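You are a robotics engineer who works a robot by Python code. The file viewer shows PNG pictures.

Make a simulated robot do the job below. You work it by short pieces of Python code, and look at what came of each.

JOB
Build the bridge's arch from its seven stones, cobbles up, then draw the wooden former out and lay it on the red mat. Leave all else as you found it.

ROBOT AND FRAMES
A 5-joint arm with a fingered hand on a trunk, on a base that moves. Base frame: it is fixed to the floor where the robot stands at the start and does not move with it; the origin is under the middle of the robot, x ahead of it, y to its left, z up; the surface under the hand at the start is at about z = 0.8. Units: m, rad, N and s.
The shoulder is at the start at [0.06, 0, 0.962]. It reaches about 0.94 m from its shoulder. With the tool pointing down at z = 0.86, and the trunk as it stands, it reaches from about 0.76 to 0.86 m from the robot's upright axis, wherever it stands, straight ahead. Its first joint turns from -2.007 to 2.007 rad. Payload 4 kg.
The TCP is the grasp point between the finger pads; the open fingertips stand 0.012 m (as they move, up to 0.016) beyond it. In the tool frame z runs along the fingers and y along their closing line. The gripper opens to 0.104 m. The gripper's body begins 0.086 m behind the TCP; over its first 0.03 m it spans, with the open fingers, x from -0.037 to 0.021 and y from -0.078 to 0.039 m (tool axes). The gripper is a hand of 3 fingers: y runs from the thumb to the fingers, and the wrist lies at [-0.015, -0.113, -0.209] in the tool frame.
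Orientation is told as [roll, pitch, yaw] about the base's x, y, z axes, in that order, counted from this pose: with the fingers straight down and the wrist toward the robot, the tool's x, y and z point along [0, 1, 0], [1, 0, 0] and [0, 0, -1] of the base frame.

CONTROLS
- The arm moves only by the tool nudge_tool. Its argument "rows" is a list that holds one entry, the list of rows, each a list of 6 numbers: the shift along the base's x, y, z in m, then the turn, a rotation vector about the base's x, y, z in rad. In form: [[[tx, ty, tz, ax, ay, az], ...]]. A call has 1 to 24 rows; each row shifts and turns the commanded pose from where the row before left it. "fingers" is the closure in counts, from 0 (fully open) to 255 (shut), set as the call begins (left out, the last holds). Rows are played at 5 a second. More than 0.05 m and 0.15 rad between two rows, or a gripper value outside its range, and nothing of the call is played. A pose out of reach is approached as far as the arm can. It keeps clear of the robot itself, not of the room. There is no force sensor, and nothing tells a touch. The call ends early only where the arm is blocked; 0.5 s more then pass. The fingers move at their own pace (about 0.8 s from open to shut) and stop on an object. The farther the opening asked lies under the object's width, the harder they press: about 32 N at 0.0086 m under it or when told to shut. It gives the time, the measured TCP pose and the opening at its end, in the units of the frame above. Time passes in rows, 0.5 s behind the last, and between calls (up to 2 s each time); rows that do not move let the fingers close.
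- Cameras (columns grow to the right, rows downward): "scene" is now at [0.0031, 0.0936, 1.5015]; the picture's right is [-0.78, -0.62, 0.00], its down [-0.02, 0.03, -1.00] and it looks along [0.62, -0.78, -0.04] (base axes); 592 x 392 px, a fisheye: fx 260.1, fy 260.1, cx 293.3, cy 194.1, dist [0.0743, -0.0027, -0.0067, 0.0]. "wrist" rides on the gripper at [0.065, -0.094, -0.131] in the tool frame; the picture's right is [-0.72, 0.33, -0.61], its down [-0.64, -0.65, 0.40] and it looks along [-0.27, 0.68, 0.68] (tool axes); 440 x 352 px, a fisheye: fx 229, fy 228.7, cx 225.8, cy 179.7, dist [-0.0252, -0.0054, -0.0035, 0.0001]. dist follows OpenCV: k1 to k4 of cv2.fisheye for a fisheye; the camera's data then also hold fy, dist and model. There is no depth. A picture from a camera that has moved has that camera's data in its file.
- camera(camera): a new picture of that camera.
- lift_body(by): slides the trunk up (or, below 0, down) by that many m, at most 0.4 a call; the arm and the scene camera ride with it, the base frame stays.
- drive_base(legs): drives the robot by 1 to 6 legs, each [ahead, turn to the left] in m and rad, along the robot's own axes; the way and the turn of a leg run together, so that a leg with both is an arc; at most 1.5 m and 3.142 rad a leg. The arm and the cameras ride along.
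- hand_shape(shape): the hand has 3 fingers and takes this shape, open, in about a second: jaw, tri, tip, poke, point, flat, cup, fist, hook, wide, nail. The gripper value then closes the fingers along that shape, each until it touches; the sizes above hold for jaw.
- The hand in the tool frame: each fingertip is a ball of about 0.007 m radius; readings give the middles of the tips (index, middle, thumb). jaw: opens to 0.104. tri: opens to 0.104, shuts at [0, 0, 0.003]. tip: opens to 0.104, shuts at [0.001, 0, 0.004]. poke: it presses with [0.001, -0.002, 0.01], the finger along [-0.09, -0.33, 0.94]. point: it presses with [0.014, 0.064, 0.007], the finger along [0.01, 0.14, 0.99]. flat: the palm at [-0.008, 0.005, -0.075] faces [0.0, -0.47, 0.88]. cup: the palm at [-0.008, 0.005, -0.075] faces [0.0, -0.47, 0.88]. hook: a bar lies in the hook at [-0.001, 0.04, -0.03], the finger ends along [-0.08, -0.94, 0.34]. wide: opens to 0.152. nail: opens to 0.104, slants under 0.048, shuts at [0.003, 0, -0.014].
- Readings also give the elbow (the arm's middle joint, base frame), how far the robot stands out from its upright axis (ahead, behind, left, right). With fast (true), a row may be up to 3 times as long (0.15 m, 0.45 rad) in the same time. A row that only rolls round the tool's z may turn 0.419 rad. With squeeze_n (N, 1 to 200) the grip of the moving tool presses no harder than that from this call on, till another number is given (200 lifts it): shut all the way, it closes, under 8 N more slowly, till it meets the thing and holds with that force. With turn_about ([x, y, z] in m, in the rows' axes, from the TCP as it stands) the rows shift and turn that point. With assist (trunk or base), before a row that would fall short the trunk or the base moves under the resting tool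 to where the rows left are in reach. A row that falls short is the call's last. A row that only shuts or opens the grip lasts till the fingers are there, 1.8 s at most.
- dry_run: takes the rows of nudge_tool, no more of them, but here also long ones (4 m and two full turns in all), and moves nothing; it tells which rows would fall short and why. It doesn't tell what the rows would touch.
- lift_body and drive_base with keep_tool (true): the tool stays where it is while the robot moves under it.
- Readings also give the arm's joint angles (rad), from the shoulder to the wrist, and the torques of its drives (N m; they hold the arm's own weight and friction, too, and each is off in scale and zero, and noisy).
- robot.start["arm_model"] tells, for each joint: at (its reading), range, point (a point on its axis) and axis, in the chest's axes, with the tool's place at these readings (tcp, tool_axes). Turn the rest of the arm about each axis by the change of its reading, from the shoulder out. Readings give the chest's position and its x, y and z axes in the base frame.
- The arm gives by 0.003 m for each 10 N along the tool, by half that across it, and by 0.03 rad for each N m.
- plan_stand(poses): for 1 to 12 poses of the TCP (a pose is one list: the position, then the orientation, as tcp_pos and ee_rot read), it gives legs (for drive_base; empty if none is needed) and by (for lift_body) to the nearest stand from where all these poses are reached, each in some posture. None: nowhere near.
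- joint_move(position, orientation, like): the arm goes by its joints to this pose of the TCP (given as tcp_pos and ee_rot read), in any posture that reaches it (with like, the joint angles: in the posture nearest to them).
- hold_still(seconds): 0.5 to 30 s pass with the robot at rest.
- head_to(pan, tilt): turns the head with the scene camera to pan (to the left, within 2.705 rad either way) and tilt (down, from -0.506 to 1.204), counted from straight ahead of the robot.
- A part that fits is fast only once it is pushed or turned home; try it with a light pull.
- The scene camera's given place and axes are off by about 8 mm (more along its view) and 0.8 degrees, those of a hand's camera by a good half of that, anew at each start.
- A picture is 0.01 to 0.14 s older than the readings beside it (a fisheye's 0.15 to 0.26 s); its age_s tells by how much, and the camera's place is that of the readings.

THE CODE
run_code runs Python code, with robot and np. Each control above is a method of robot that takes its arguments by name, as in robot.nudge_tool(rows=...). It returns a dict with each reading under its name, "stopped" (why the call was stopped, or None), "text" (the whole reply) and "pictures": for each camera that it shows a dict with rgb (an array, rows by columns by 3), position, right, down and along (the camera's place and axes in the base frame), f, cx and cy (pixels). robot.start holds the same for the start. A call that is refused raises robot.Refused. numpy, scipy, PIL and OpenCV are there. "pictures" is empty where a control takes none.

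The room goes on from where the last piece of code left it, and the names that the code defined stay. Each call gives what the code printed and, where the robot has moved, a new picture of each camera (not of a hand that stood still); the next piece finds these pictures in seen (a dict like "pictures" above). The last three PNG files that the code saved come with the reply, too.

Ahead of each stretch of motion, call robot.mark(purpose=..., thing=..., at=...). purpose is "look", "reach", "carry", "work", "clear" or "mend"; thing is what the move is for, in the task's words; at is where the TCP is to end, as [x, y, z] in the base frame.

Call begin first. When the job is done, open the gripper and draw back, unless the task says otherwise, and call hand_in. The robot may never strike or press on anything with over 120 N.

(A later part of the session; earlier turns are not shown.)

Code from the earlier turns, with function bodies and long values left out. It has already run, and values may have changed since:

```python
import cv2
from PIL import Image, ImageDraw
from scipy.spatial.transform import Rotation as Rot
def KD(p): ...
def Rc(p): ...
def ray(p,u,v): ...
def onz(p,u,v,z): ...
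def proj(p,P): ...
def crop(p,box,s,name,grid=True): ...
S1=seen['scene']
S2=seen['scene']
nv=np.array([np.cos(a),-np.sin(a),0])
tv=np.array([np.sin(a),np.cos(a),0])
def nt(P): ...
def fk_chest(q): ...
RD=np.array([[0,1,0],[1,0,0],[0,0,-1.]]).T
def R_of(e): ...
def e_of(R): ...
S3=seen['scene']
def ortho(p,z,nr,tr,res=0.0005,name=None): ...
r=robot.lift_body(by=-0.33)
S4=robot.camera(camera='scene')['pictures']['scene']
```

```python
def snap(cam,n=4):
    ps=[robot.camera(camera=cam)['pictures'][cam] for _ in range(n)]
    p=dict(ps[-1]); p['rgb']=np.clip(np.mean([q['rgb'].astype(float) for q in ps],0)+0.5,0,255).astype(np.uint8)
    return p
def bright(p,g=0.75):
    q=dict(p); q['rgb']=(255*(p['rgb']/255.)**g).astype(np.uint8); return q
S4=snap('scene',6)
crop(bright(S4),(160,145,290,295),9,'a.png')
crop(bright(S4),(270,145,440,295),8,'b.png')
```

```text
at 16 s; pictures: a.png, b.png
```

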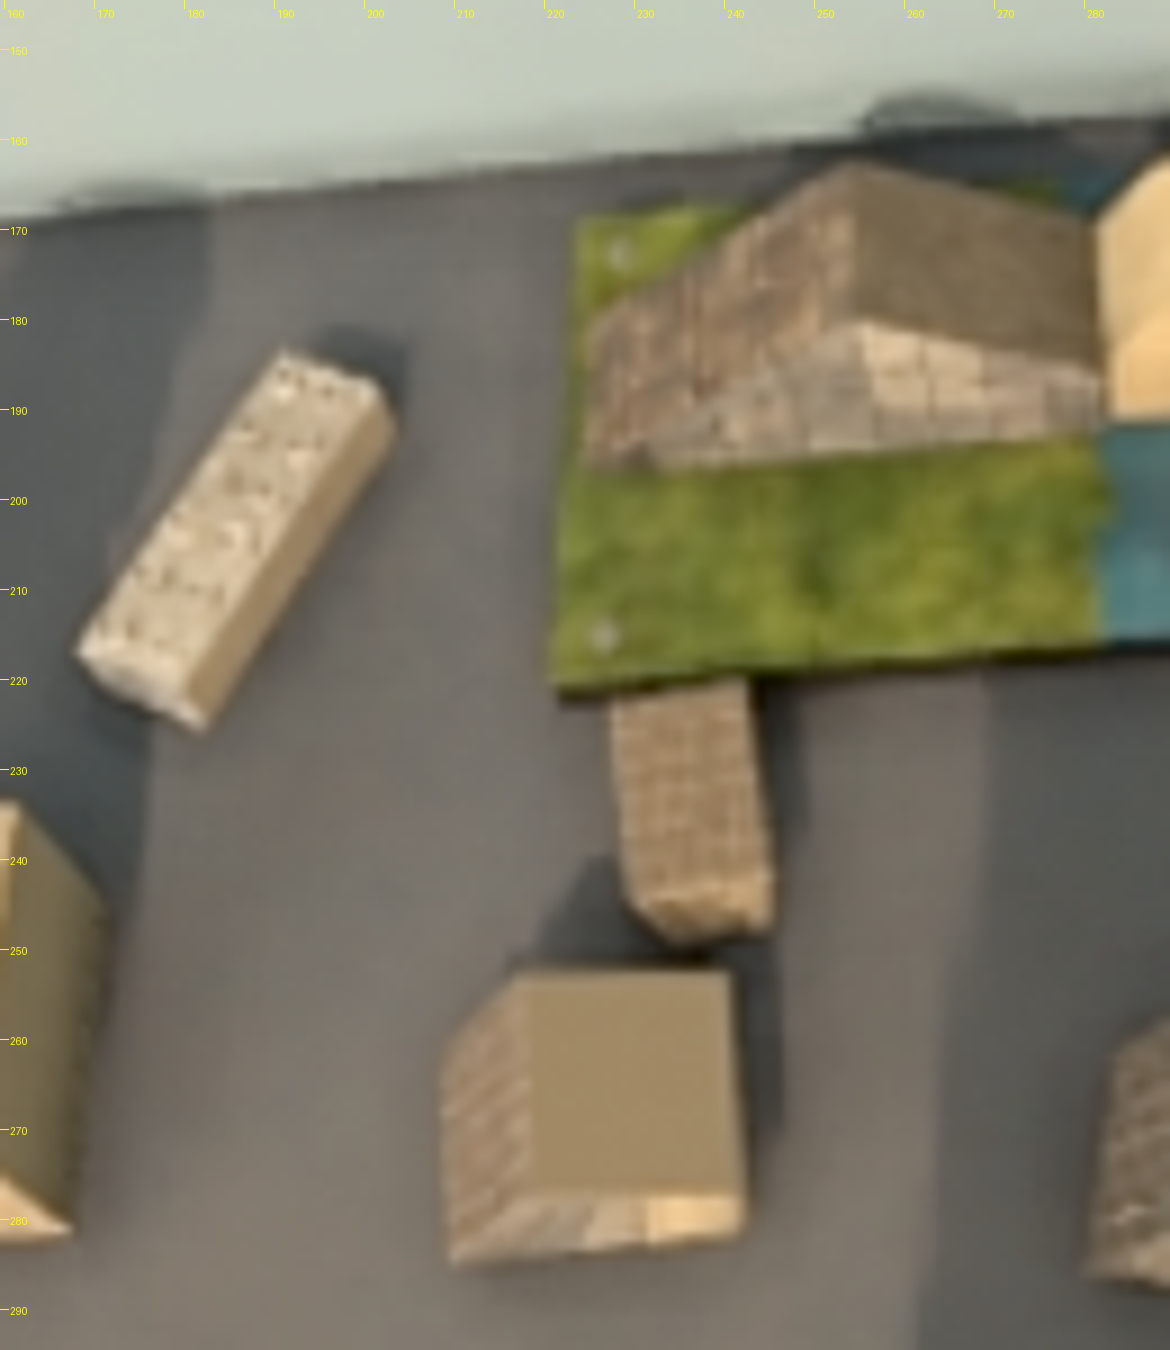

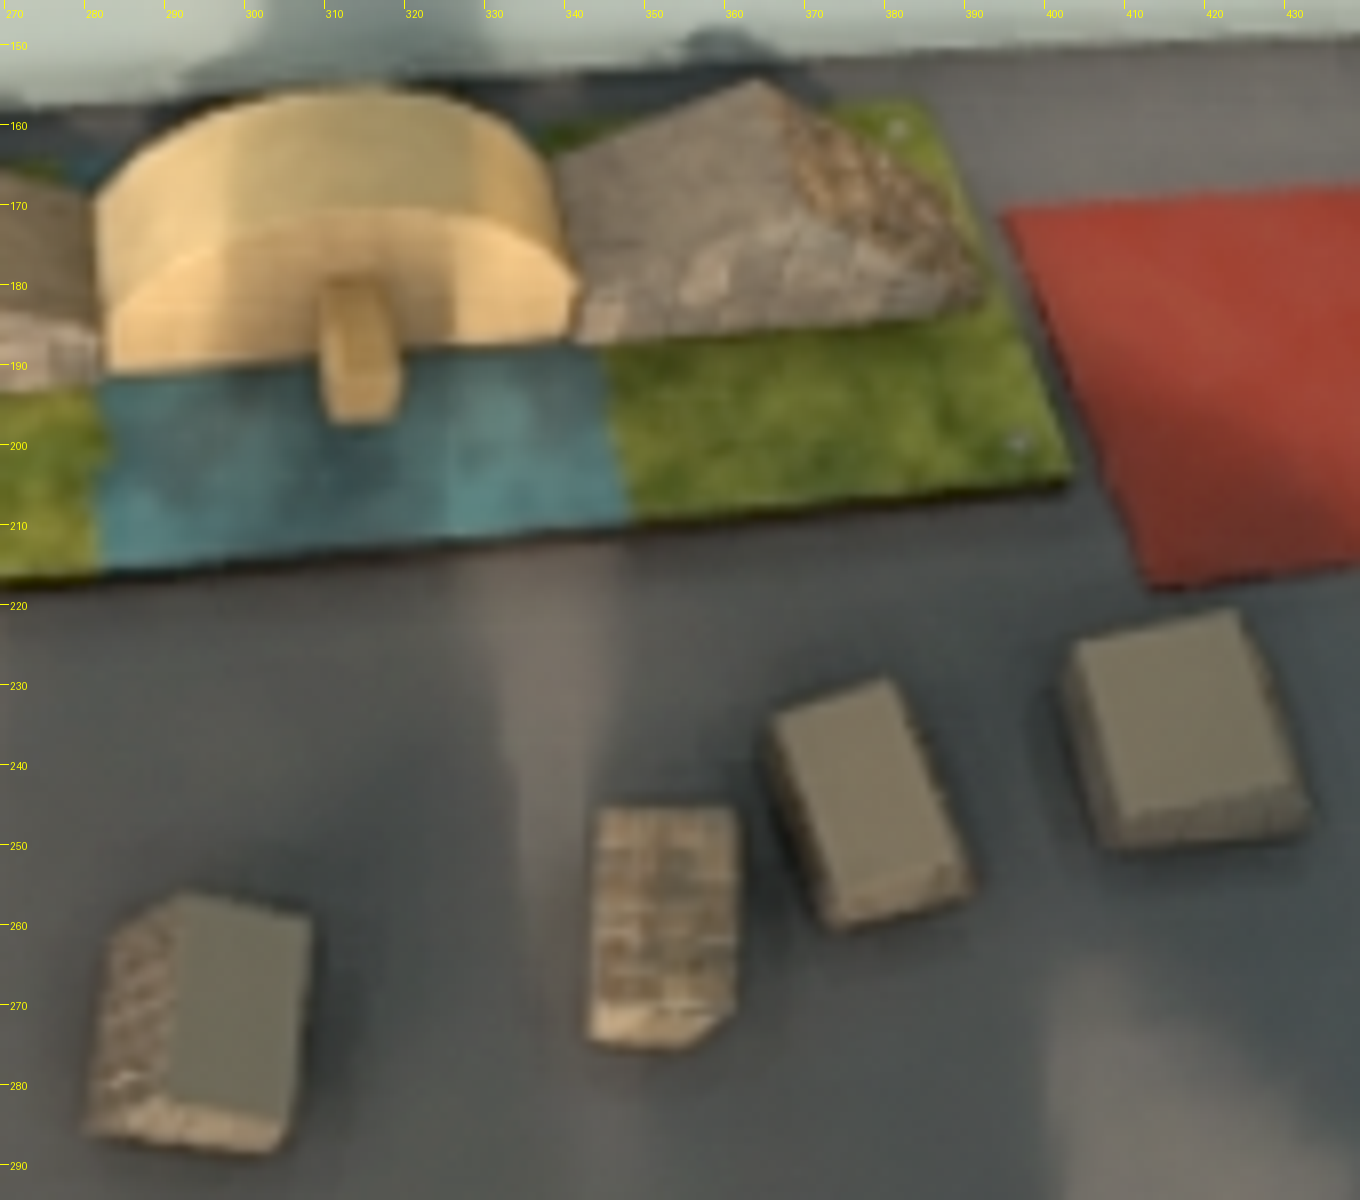

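```python
crop(S2,(440,165,500,215),14,'a.png')
crop(bright(S4),(0,170,180,330),7,'b.png')
crop(bright(S1),(0,195,280,392),5,'c.png')
print([onz(S2,468,190,z).round(3) for z in (0.75,0.8)], onz(S2,470,184,0.78), onz(S2,466,196,0.78))
```

```text
[array([-0.979, -0.174,  0.75 ]), array([-0.914, -0.154,  0.8  ])] [-0.97695752 -0.18008896  0.78      ] [-0.90515732 -0.14497617  0.78      ]
at 16 s; pictures: a.png, b.png, c.png
```

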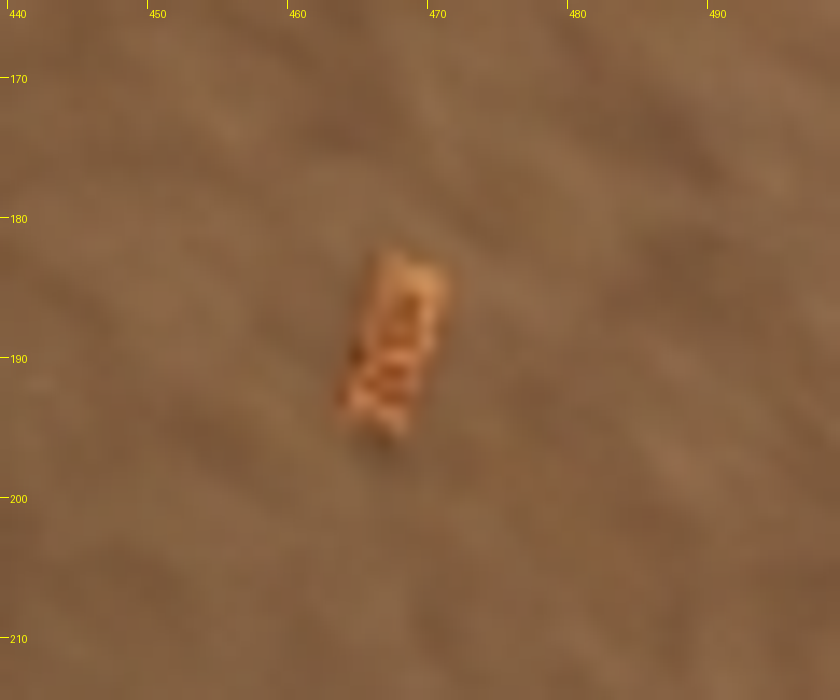

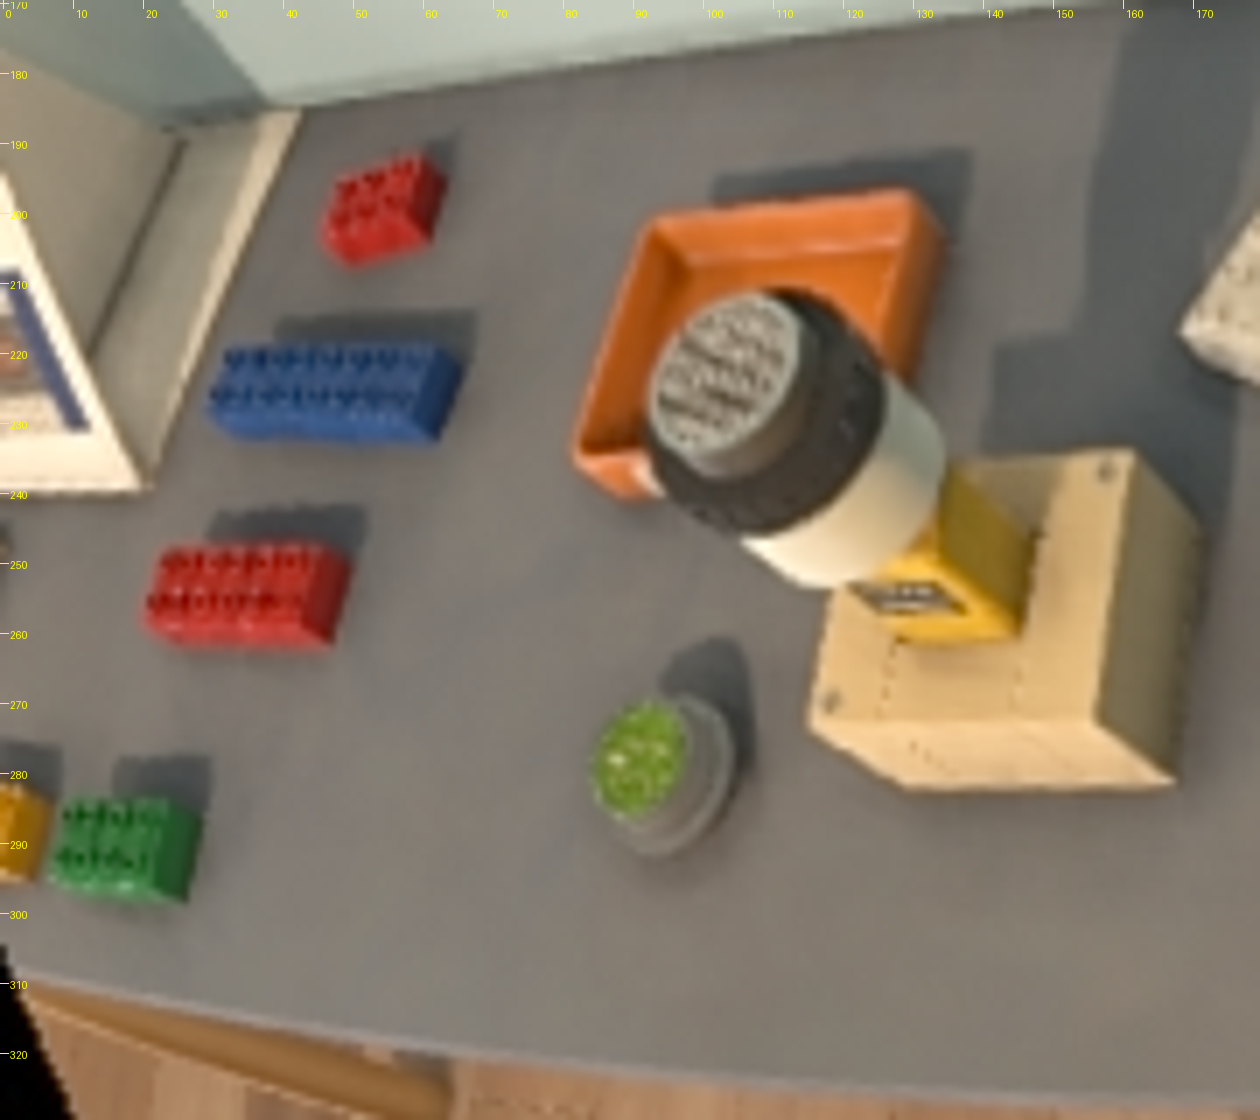

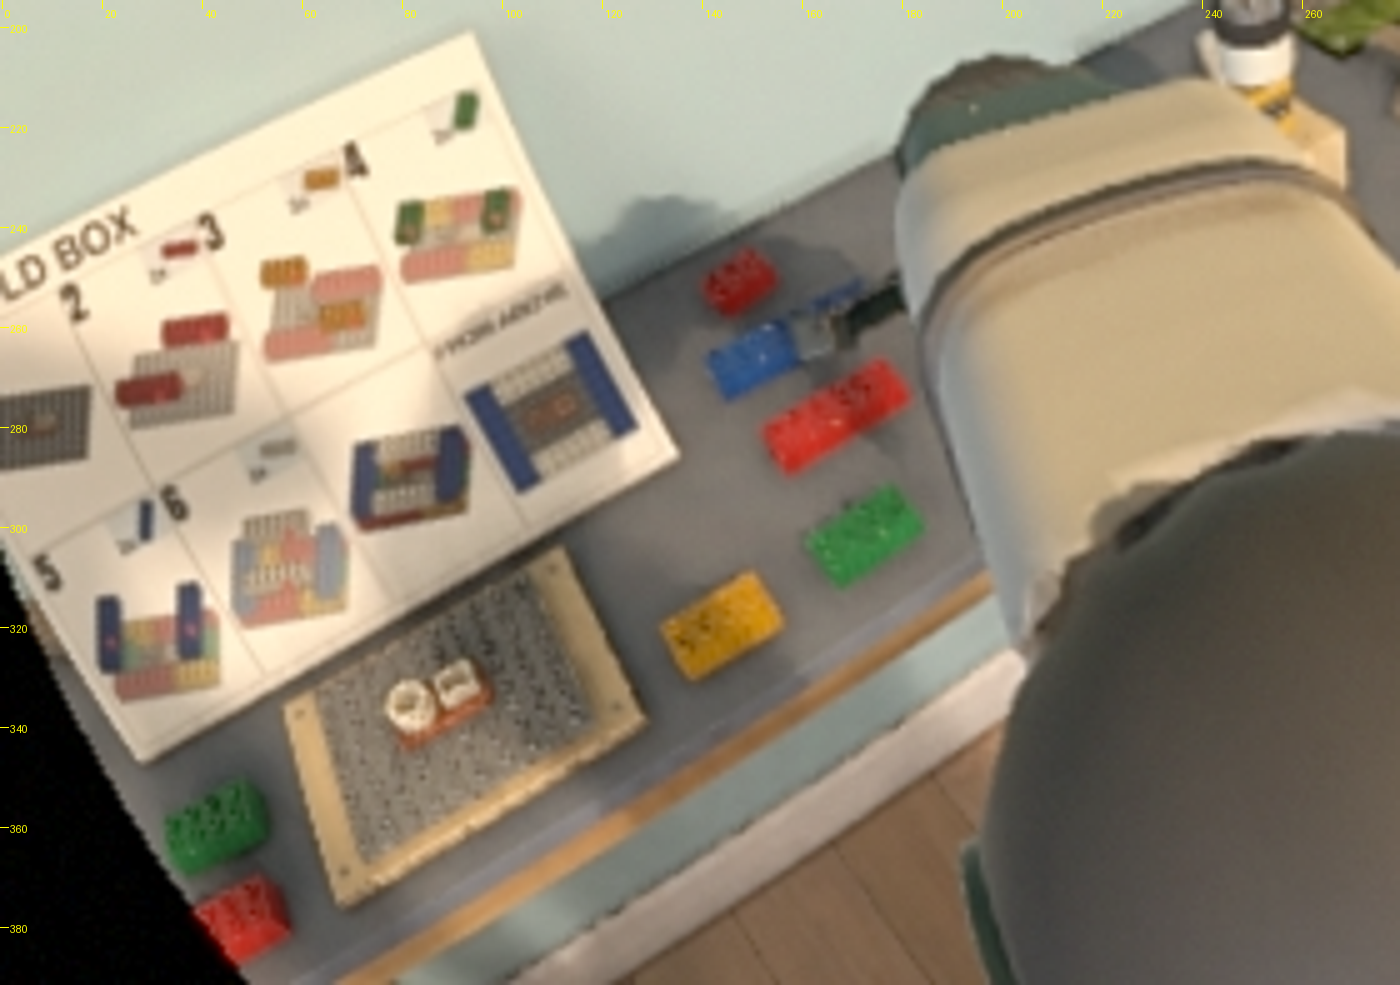

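```python
def tri(obs):
    A=np.zeros((3,3)); b=np.zeros(3)
    for p,u,v in obs:
        d=ray(p,u,v); M=np.eye(3)-np.outer(d,d); A+=M; b+=M@p['position']
    return np.linalg.solve(A,b)
for n,o in dict(screwFL=[(S3,236.8,239.8),(S4,226.6,215)],screwFR=[(S3,381.5,225.6),(S4,396.6,199.6)],matFL=[(S3,394.8,242),(S4,412.7,218.4)],matBL=[(S3,381.6,198),(S4,394.5,171)],
    Abl=[(S3,223.7,299.5),(S4,209.2,285)],apexL=[(S3,259.5,211.5),(S4,254.5,180)]).items():
    print(n,nt(tri(o)))
pl=onz(S4,225,196.5,0.806); pr=onz(S4,392,183.5,0.806); pm=onz(S4,282,193,0.806); pm2=onz(S4,342,187.5,0.806)
print(nt(pl),nt(pm),nt(pm2),nt(pr))
f1=onz(S4,220.7,220.5,0.806); f2=onz(S4,403,203.6,0.806); ex=(f2-f1)/np.linalg.norm(f2-f1); ey=np.cross([0,0,1],ex); print('ex',ex,np.arctan2(ey[1],ey[0]),np.linalg.norm(f2-f1))
def face_view(p,O,ex,ey,y,xr,zr,res=0.00025,name=None):
    xs=np.arange(xr[0],xr[1],res); zs=np.arange(zr[1],zr[0],-res)
    Z,X=np.meshgrid(zs,xs,indexing='ij')
    P=O+X[...,None]*ex+y*ey+Z[...,None]*np.array([0,0,1.])
    uv=proj(p,P).astype(np.float32)
    im=Image.fromarray(cv2.remap(p['rgb'],uv[...,0],uv[...,1],cv2.INTER_CUBIC))
    d=ImageDraw.Draw(im)
    for x in np.arange(np.ceil(xr[0]/0.01)*0.01,xr[1],0.01):
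        X=(x-xr[0])/res; d.line([(X,0),(X,8)],fill='yellow'); d.text((X-8,9),'%d'%round(x*1000),fill='yellow')
    for z in np.arange(np.ceil(zr[0]/0.01)*0.01,zr[1],0.01):
        Y=(zr[1]-z)/res; d.line([(0,Y),(8,Y)],fill='yellow'); d.text((10,Y-4),'%d'%round(z*1000),fill='yellow')
    if name: im.save(name)
    return im
O=(pm+pm2)/2
print(O)
face_view(bright(S4),O,ex,ey,0,(-0.22,0.22),(-0.02,0.16),0.0003,'a.png')
```

```text
screwFL [ 0.69  -0.552  0.805]
screwFR [ 0.679 -0.939  0.812]
matFL [ 0.628 -0.964  0.805]
matBL [ 0.779 -0.978  0.791]
Abl [ 0.54  -0.513  0.787]
apexL [ 0.734 -0.622  0.862]
[ 0.74  -0.547  0.806] [ 0.734 -0.679  0.806] [ 0.732 -0.82   0.806] [ 0.729 -0.948  0.806]
ex [-0.27026702 -0.96278541  0.        ] -0.27367036103167264 0.41533442900047207
[ 0.5201124  -0.91036324  0.806     ]
at 16 s; pictures: a.png
```

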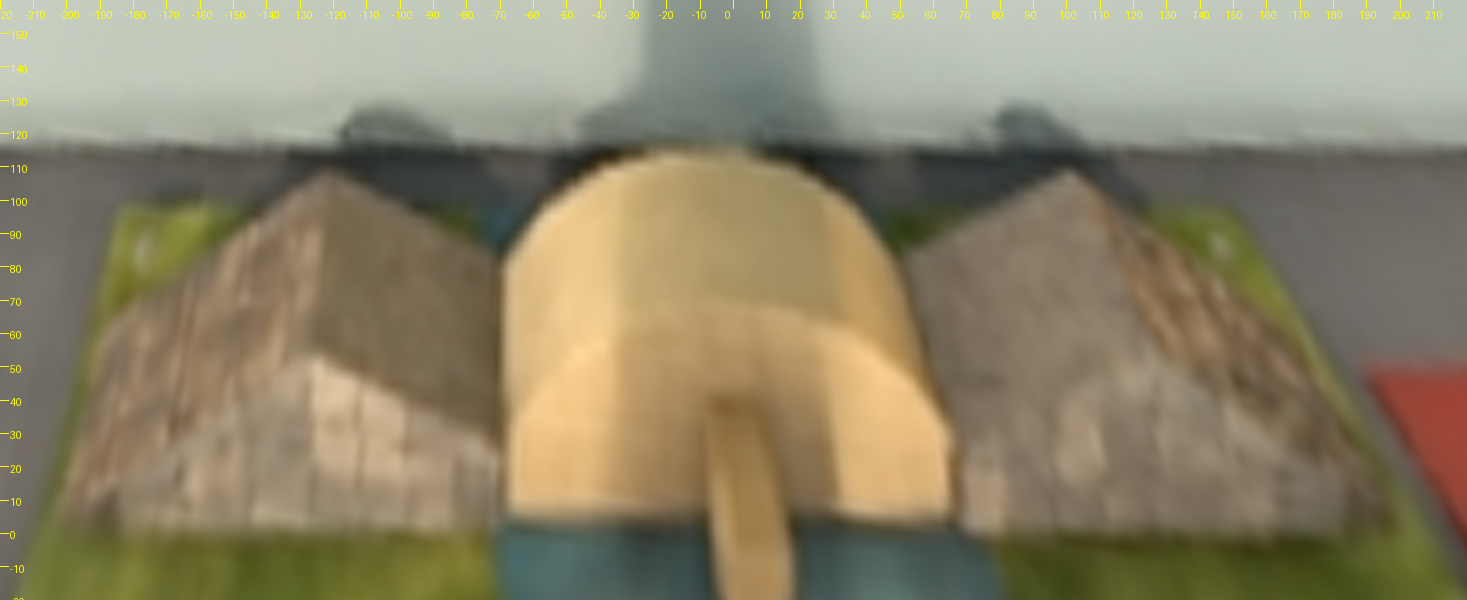

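```python
a1=crop(S4,(160,176,210,232),18,'a.png')
a2=crop(S3,(178,203,228,259),18,'b.png')
```

```text
at 16 s; pictures: a.png, b.png
```

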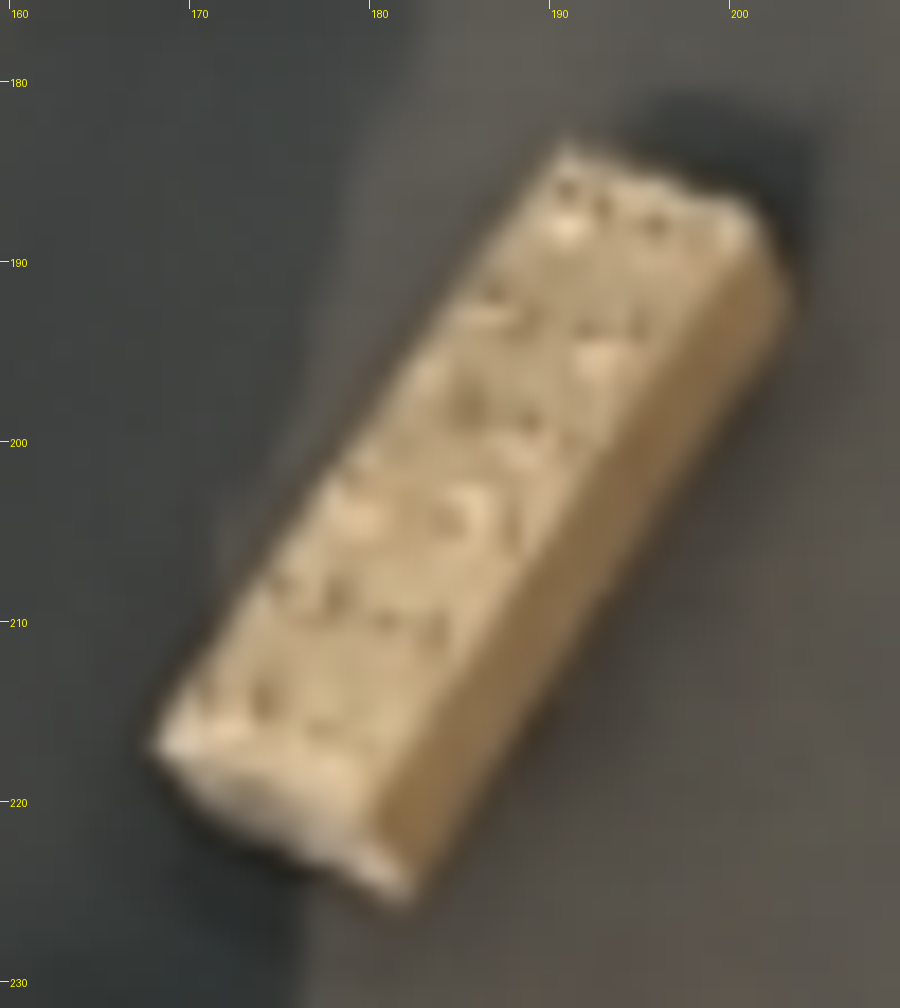

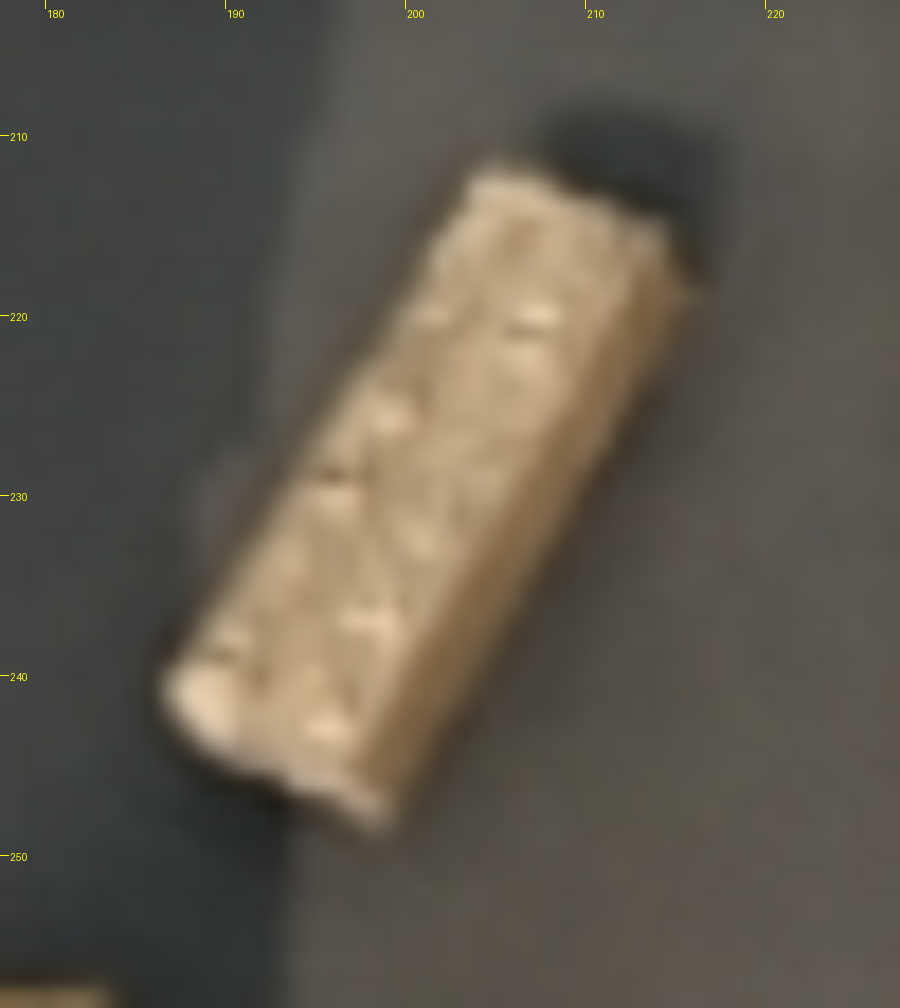

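```python
from scipy.optimize import least_squares
from scipy.ndimage import map_coordinates, gaussian_filter
D=np.pi/180
def Rz(a): return np.array([[np.cos(a),-np.sin(a),0],[np.sin(a),np.cos(a),0],[0,0,1.]])
def Ry(a): return np.array([[np.cos(a),0,np.sin(a)],[0,1,0],[-np.sin(a),0,np.cos(a)]])
def Rx(a): return np.array([[1,0,0],[0,np.cos(a),-np.sin(a)],[0,np.sin(a),np.cos(a)]])
# work frame: x right along the table, y into the table, z up; origin on the floor under the bridge's front middle
WA=-0.268
RW=Rz(WA-np.pi/2); OW=np.array([0.520,-0.910,0.])
def toW(P): return (np.asarray(P)-OW)@RW
def toB(P): return np.asarray(P)@RW.T+OW
G=dict(zt=0.8,hb=0.006,bx=0.,by=0.0275,byaw=0.,R=0.0775,zc=-0.009,th=63*D,L0=0.064,L1=0.045,L2=0.030,L3=0.026,W=0.055,Wa=0.055,xe=0.2,he=0.004,
       KL=0.105,KH=0.026,Kt=0.032,Kb=0.024,Rf=0.076,Wf=0.05,fx=0.,fy=0.,xf=0.067,fyaw=0.,bw=0.208,bf=-0.087,bb=0.06,
       hw=0.009,hz0=0.022,hz1=0.04,hl=0.04)
STN=dict(A=(0,-1),C=(1,-1),B=(2,-1),F=(0,1),E=(1,1),D=(2,1))
def prof(g,n):
    # profile in arch coords (x,z about arch centre): inner-low, inner-up, outer-up, outer-low
    if n=='K':
        z0=g['R']*np.cos(g['th']/7)
        return np.array([[-g['Kb']/2,z0],[g['Kb']/2,z0],[g['Kt']/2,z0+g['KH']],[-g['Kt']/2,z0+g['KH']]])
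    k,sg=STN[n]; t0=g['th']*(7-2*k)/7; t1=g['th']*(5-2*k)/7; R=g['R']
    f=lambda t,r:[sg*r*np.sin(t),r*np.cos(t)]
    return np.array([f(t0,R),f(t1,R),f(t1,R+g['L%d'%(k+1)]),f(t0,R+g['L%d'%k])])
def cen(pr):
    x,z=pr[:,0],pr[:,1]; x2,z2=np.roll(x,-1),np.roll(z,-1); c=x*z2-x2*z
    return np.array([((x+x2)*c).sum(),((z+z2)*c).sum()])/(3*c.sum())
def prism(pr,w0,w1):
    return np.vstack([np.c_[pr[:,0],np.full(len(pr),w0),pr[:,1]],np.c_[pr[:,0],np.full(len(pr),w1),pr[:,1]]])
def local(g,n):
    pr=prof(g,n); w=g['KL'] if n=='K' else g['W']
    return prism(pr-cen(pr),-w/2,w/2)
def restroll(g,n):
    if n=='K': return 0.
    k,sg=STN[n]
    if k<2: return sg*(np.pi/2-g['th']*(7-2*k)/7)
    return -sg*g['th']*2/7
def pose_table(g,n):
    R=Rz(g[n+'yaw'])@Ry(restroll(g,n)); V=local(g,n)@R.T
    return R,np.array([g[n+'x'],g[n+'y'],g['zt']-V[:,2].min()])
def bridge(g): return Rz(g['byaw']),np.array([g['bx'],g['by'],g['zt']+g['hb']])
def pose_arch(g,n):
    R,t=bridge(g); c=cen(prof(g,n)); return R,t+R@np.array([c[0],0,c[1]+g['zc']])
def fixed(g):
    R,t=bridge(g); o={}
    for nm,sg in (('aL',-1),('aR',1)):
        s_,c_=np.sin(g['th']),np.cos(g['th'])
        pr=np.array([[g['R']*s_,0],[g['R']*s_,g['zc']+g['R']*c_],[(g['R']+g['L0'])*s_,g['zc']+(g['R']+g['L0'])*c_],[g['xe'],g['he']],[g['xe'],0]])*[sg,1]
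        o[nm]=prism(pr,-g['Wa']/2,g['Wa']/2)@R.T+t
    o['board']=prism(np.array([[-g['bw'],-g['hb']],[-g['bw'],0],[g['bw'],0],[g['bw'],-g['hb']]]),g['bf'],g['bb'])@R.T+t
    am=np.arcsin(min(g['xf']/g['Rf'],1)); aa=np.linspace(-am,am,15)
    pr=np.vstack([[-g['xf'],0],np.c_[g['Rf']*np.sin(aa),g['zc']+g['Rf']*np.cos(aa)],[g['xf'],0]])
    Rf=R@Rz(g['fyaw']); tf=t+R@np.array([g['fx'],g['fy'],0])
    o['former']=prism(pr,-g['Wf']/2,g['Wf']/2)@Rf.T+tf
    o['handle']=prism(np.array([[-g['hw'],g['hz0']],[-g['hw'],g['hz1']],[g['hw'],g['hz1']],[g['hw'],g['hz0']]]),-g['Wf']/2-g['hl'],-g['Wf']/2)@Rf.T+tf
    return o
for n,(u,v) in dict(A=(227,268),B=(236,234),C=(295,272),D=(352,260),E=(377,245),F=(417,236),K=(185,204)).items():
    P=toW(onz(S4,u,v,0.815)); G[n+'x'],G[n+'y']=P[:2]; G[n+'yaw']=dict(A=0,B=5,C=-11,D=-10,E=7,F=-2,K=-27)[n]*D
    print(n,P.round(3), restroll(G,n)/D, np.round(local(G,n)[:4]@Ry(restroll(G,n)).T*1000)[:,[0,2]].tolist())
```

```text
A [-0.191 -0.172  0.815] -27.0 [[27.0, -15.0], [31.0, 9.0], [-12.0, 23.0], [-37.0, -15.0]]
B [-0.173 -0.099  0.815] 18.0 [[-12.0, -15.0], [13.0, -15.0], [17.0, 11.0], [-16.0, 15.0]]
C [-0.062 -0.192  0.815] -45.0 [[18.0, -14.0], [22.0, 10.0], [-7.0, 20.0], [-27.0, -14.0]]
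D [ 0.051 -0.181  0.815] -18.0 [[12.0, -15.0], [-13.0, -15.0], [-17.0, 11.0], [16.0, 15.0]]
E [ 0.109 -0.157  0.815] 45.0 [[-18.0, -14.0], [-22.0, 10.0], [7.0, 20.0], [27.0, -14.0]]
F [ 0.205 -0.151  0.815] 27.0 [[-27.0, -15.0], [-31.0, 9.0], [12.0, 23.0], [37.0, -15.0]]
K [-0.294 -0.013  0.815] 0.0 [[-12.0, -14.0], [12.0, -14.0], [16.0, 12.0], [-16.0, 12.0]]
at 16 s; pictures: none, as the robot has not moved
```

```python
from scipy.spatial import ConvexHull
def edges_of(V):
    n=len(V)//2; E=[]
    for i in range(n):
        j=(i+1)%n; E+=[(i,j),(n+i,n+j)]
        if n<8 or i in (0,1,n-2,n-1): E.append((i,n+i))
    return E
def camW(v,g):
    p=v['p']; k=v['kind']; R=RW.T@Rc(p); t=toW(p['position'])
    U,_,Vt=np.linalg.svd(R); R=U@Vt
    c=np.array([g.get(k+str(i),0.) for i in range(6)]); d=np.array([g.get(v['id']+'_'+str(i),0.) for i in range(6)])
    t=t+R@c[:3]+d[:3]; R=Rot.from_rotvec(d[3:]).as_matrix()@R@Rot.from_rotvec(c[3:]).as_matrix()
    q=dict(p); q['position']=t; q['right'],q['down'],q['along']=R.T
    return q
def toolW(v,g):
    d=np.array([g.get(v['id']+'_'+str(i),0.) for i in range(6)]); Rd=Rot.from_rotvec(d[3:]).as_matrix()
    c=toW(v['p']['position'])
    return Rd@v['Rt'], c+d[:3]+Rd@(v['pt']-c)
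def pose_of(g,n,st,v=None):
    if st=='table': return pose_table(g,n)
    if st=='arch':
        R,t=pose_arch(g,n); d=np.array([g.get(n+'a%d'%i,0.) for i in range(6)])
        return Rot.from_rotvec(d[3:]).as_matrix()@R,t+d[:3]
    if st.startswith('hand'):
        Rt,pt=toolW(v,g); d=np.array([g[n+st+'%d'%i] for i in range(6)])
        return Rt@RD.T@Rz(-np.pi/2)@Rot.from_rotvec(d[3:]).as_matrix(), pt+Rt@d[:3]
def objs(g,v):
    o=fixed(g)
    if v.get('noformer'): o.pop('former'); o.pop('handle')
    for n,st in v['state'].items():
        if st is None: continue
        R,t=pose_of(g,n,st,v); o[n]=local(g,n)@R.T+t
    return o
def visible(P,c,o):
    vis=np.ones(len(P),bool); d=c-P; L=np.linalg.norm(d,axis=1); d=d/L[:,None]
    for V in o.values():
        eq=ConvexHull(V).equations; a=P@eq[:,:3].T+eq[:,3]+0.00025; b=d@eq[:,:3].T
        with np.errstate(divide='ignore',invalid='ignore'):
            tt=-a/b
        lo=np.maximum(np.where(b<0,tt,-1e9).max(1),0); hi=np.minimum(np.where(b>0,tt,1e9).min(1),L)
        vis&=~(hi>lo)
    return vis
def samples(g,v,step=2.0,only=None):
    o=objs(g,v); cam=camW(v,g); out=[]
    for nm,V in o.items():
        if only and nm not in only: continue
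        if nm in v.get('skip',()): continue
        for i,j in edges_of(V):
            a,b=proj(cam,V[[i,j]]); L=np.linalg.norm(a-b)
            if L<1.5: continue
            k=int(min(max(L/step,1),25)); ss=(np.arange(k)+.5)/k
            if L>6: ss=ss[(ss*L>1.2)&((1-ss)*L>1.2)]
            out+=[(nm,i,j,s_) for s_ in ss]
    if not out: return []
    P=np.array([o[nm][i]*(1-s_)+o[nm][j]*s_ for nm,i,j,s_ in out]); vis=visible(P,cam['position'],o); uv=proj(cam,P)
    H,W_=v['p']['rgb'].shape[:2]
    vis&=(uv[:,0]>4)&(uv[:,0]<W_-5)&(uv[:,1]>4)&(uv[:,1]<H-5)
    if v.get('mask') is not None:
        ui=np.clip(uv.round().astype(int),0,[W_-1,H-1]); vis&=~v['mask'][ui[:,1],ui[:,0]]
    return [x for x,k in zip(out,vis) if k]
def pack(sm):
    d={}
    for k,(nm,i,j,s_) in enumerate(sm): d.setdefault(nm,[]).append((k,i,j,s_))
    return len(sm),{nm:(np.array([x[0] for x in l]),np.array([x[1] for x in l]),np.array([x[2] for x in l]),np.array([x[3] for x in l])[:,None]) for nm,l in d.items()}
def pts(g,v,pk,ds=0.):
    o=objs(g,v); P=np.zeros((pk[0],3))
    for nm,(k,i,j,s_) in pk[1].items(): P[k]=o[nm][i]*(1-s_-ds)+o[nm][j]*(s_+ds)
    return proj(camW(v,g),P)
def match(g,v,rng,only=None):
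    sm=samples(g,v,only=only)
    if not sm: return None
    pk=pack(sm); uv=pts(g,v,pk); tg=pts(g,v,pk,0.02)-uv; tg/=np.linalg.norm(tg,axis=1)[:,None]; nr=np.c_[-tg[:,1],tg[:,0]]
    if 'f' not in v: v['f']=np.sqrt(v['p']['rgb'].astype(float)/255)*255
    off=np.arange(-rng-1,rng+1.01,0.25); prof_=0
    for a in (-1,0,1):
        Q=uv[:,None]+off[None,:,None]*nr[:,None]+a*tg[:,None]
        prof_=prof_+np.stack([map_coordinates(v['f'][...,c],[Q[...,1],Q[...,0]],order=1,mode='nearest') for c in range(3)],-1)/3
    gr=np.linalg.norm(prof_[:,6:]-prof_[:,:-6],axis=-1); of=off[3:-3]
    gr=gaussian_filter(gr,(0,1.2),mode='nearest')
    pkm=np.zeros_like(gr,bool); pkm[:,1:-1]=(gr[:,1:-1]>=gr[:,:-2])&(gr[:,1:-1]>gr[:,2:])
    sc=np.where(pkm,gr*np.exp(-0.5*(of/(rng*0.9))**2),0); b=np.clip(sc.argmax(1),1,len(of)-2); ii=np.arange(len(b))
    g0,g1,g2=gr[ii,b-1],gr[ii,b],gr[ii,b+1]; sub=np.clip(0.5*(g0-g2)/np.minimum(g0-2*g1+g2,-1e-6),-.5,.5)
    w=np.clip((g1-4)/16,0,1)*(sc.max(1)>0)
    return pk,uv+nr*(of[b]+sub*0.25)[:,None],nr,w
def fit(g,views,free,rngs=(4,3,2,1.5),only=None,prior=None,extra=None,verbose=True):
    g=dict(g); names=list(free); sg=np.array([free[k] for k in names])
    for k in names: g.setdefault(k,0.)
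    x0=np.array([(prior or {}).get(k,g[k]) for k in names])
    for rng in rngs:
        M=[match(g,v,rng,only) for v in views]
        def res(x):
            h=dict(g); h.update(zip(names,x0+x*sg)); out=[]
            for v,m in zip(views,M):
                if m is None: continue
                e=((pts(h,v,m[0])-m[1])*m[2]).sum(1); c=0.35*rng
                out.append(np.sign(e)*c*np.sqrt(np.log1p((e/c)**2))*m[3]/0.7*v.get('w',1))
            if extra: out.append(extra(h))
            return np.concatenate(out+[x])
        sol=least_squares(res,(np.array([g[k] for k in names])-x0)/sg,max_nfev=8,diff_step=None)
        g.update(zip(names,x0+sol.x*sg))
    cov=np.linalg.inv(sol.jac.T@sol.jac); g['_sd']=dict(zip(names,np.sqrt(np.diag(cov))*sg))
    if verbose: print('rms',np.sqrt(np.mean(sol.fun**2)).round(3),len(sol.fun))
    return g
def show(g,keys):
    print('  '.join('%s=%.1f(%.1f)'%(k,g[k]*(1/D if isang(k) else 1000),g['_sd'].get(k,0)*(1/D if isang(k) else 1000)) for k in keys))
def isang(k): return 'yaw' in k or k=='th' or (k[-1] in '345' and k[0]!='L')
def overlay(g,v,box,s,name,gam=0.8):
    im=crop(bright(v['p'],gam),box,s,name); d=ImageDraw.Draw(im); sm=samples(g,v,step=1.5)
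    if sm:
        for u,w in pts(g,v,pack(sm)):
            x=(u-box[0]+.5)*s; y=(w-box[1]+.5)*s; d.ellipse([x-1.2,y-1.2,x+1.2,y+1.2],fill=(0,255,255))
    im.save(name); return im
ST={n:'table' for n in 'ABCDEFK'}
V3=dict(id='s3',kind='sc',p=S3,state=dict(ST)); V4=dict(id='s4',kind='sc',p=S4,state=dict(ST))
fs={n+k:(0.01 if k!='yaw' else 0.15) for n in 'ABCDEFK' for k in ('x','y','yaw')}
fg=dict(bx=.01,by=.01,byaw=.03,R=.004,zc=.005,th=.04,L0=.005,L1=.005,L2=.005,L3=.005,W=.005,Wa=.005,xe=.01,he=.004,KL=.01,KH=.006,Kt=.006,Kb=.006,Rf=.004,Wf=.004,fx=.002,fy=.003,xf=.003,bw=.005,bf=.005,bb=.01,hw=.003,hz0=.006,hz1=.006,hl=.01,hb=.003)
G=fit(G,[V4,V3],{**fs,'bx':.01,'by':.01,'byaw':.03},rngs=(4,3))
G=fit(G,[V4,V3],{**fs,**fg,'zt':.01,'s3_0':.002,'s3_1':.002,'s3_2':.002},rngs=(3,2,1.5))
show(G,list(fg)+['zt']); show(G,fs)
overlay(G,V4,(160,145,300,295),9,'a.png'); overlay(G,V4,(270,145,440,295),8,'b.png')
```

```text
rms 0.981 1598
rms 0.389 1575
bx=-0.3(0.7)  by=26.3(2.9)  byaw=-0.3(0.1)  R=75.6(0.8)  zc=-11.0(1.3)  th=62.6(0.6)  L0=66.8(0.6)  L1=43.8(0.5)  L2=32.4(0.5)  L3=24.1(1.8)  W=49.8(0.5)  Wa=51.1(0.6)  xe=203.6(1.7)  he=1.7(1.1)  KL=97.2(1.3)  KH=19.6(1.9)  Kt=32.9(0.6)  Kb=30.2(2.5)  Rf=76.2(1.1)  Wf=44.7(0.7)  fx=-0.2(0.3)  fy=0.2(0.6)  xf=66.4(0.6)  bw=209.4(1.6)  bf=-86.5(0.8)  bb=62.4(0.8)  hw=9.1(0.4)  hz0=17.8(2.4)  hz1=38.3(1.5)  hl=35.2(1.3)  hb=1.5(0.7)  zt=804.0(3.7)
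Ax=-192.4(0.9)  Ay=-173.0(1.4)  Ayaw=2.6(0.6)  Bx=-171.0(0.8)  By=-102.6(2.0)  Byaw=5.7(1.4)  Cx=-61.8(0.3)  Cy=-193.6(1.2)  Cyaw=-13.3(0.9)  Dx=48.5(1.1)  Dy=-182.7(1.3)  Dyaw=-14.3(0.9)  Ex=111.2(1.5)  Ey=-158.7(1.5)  Eyaw=3.7(1.0)  Fx=206.8(2.2)  Fy=-153.1(1.5)  Fyaw=-3.7(0.8)  Kx=-290.8(1.8)  Ky=-12.4(2.7)  Kyaw=-26.4(0.5)
at 16 s; pictures: a.png, b.png
```

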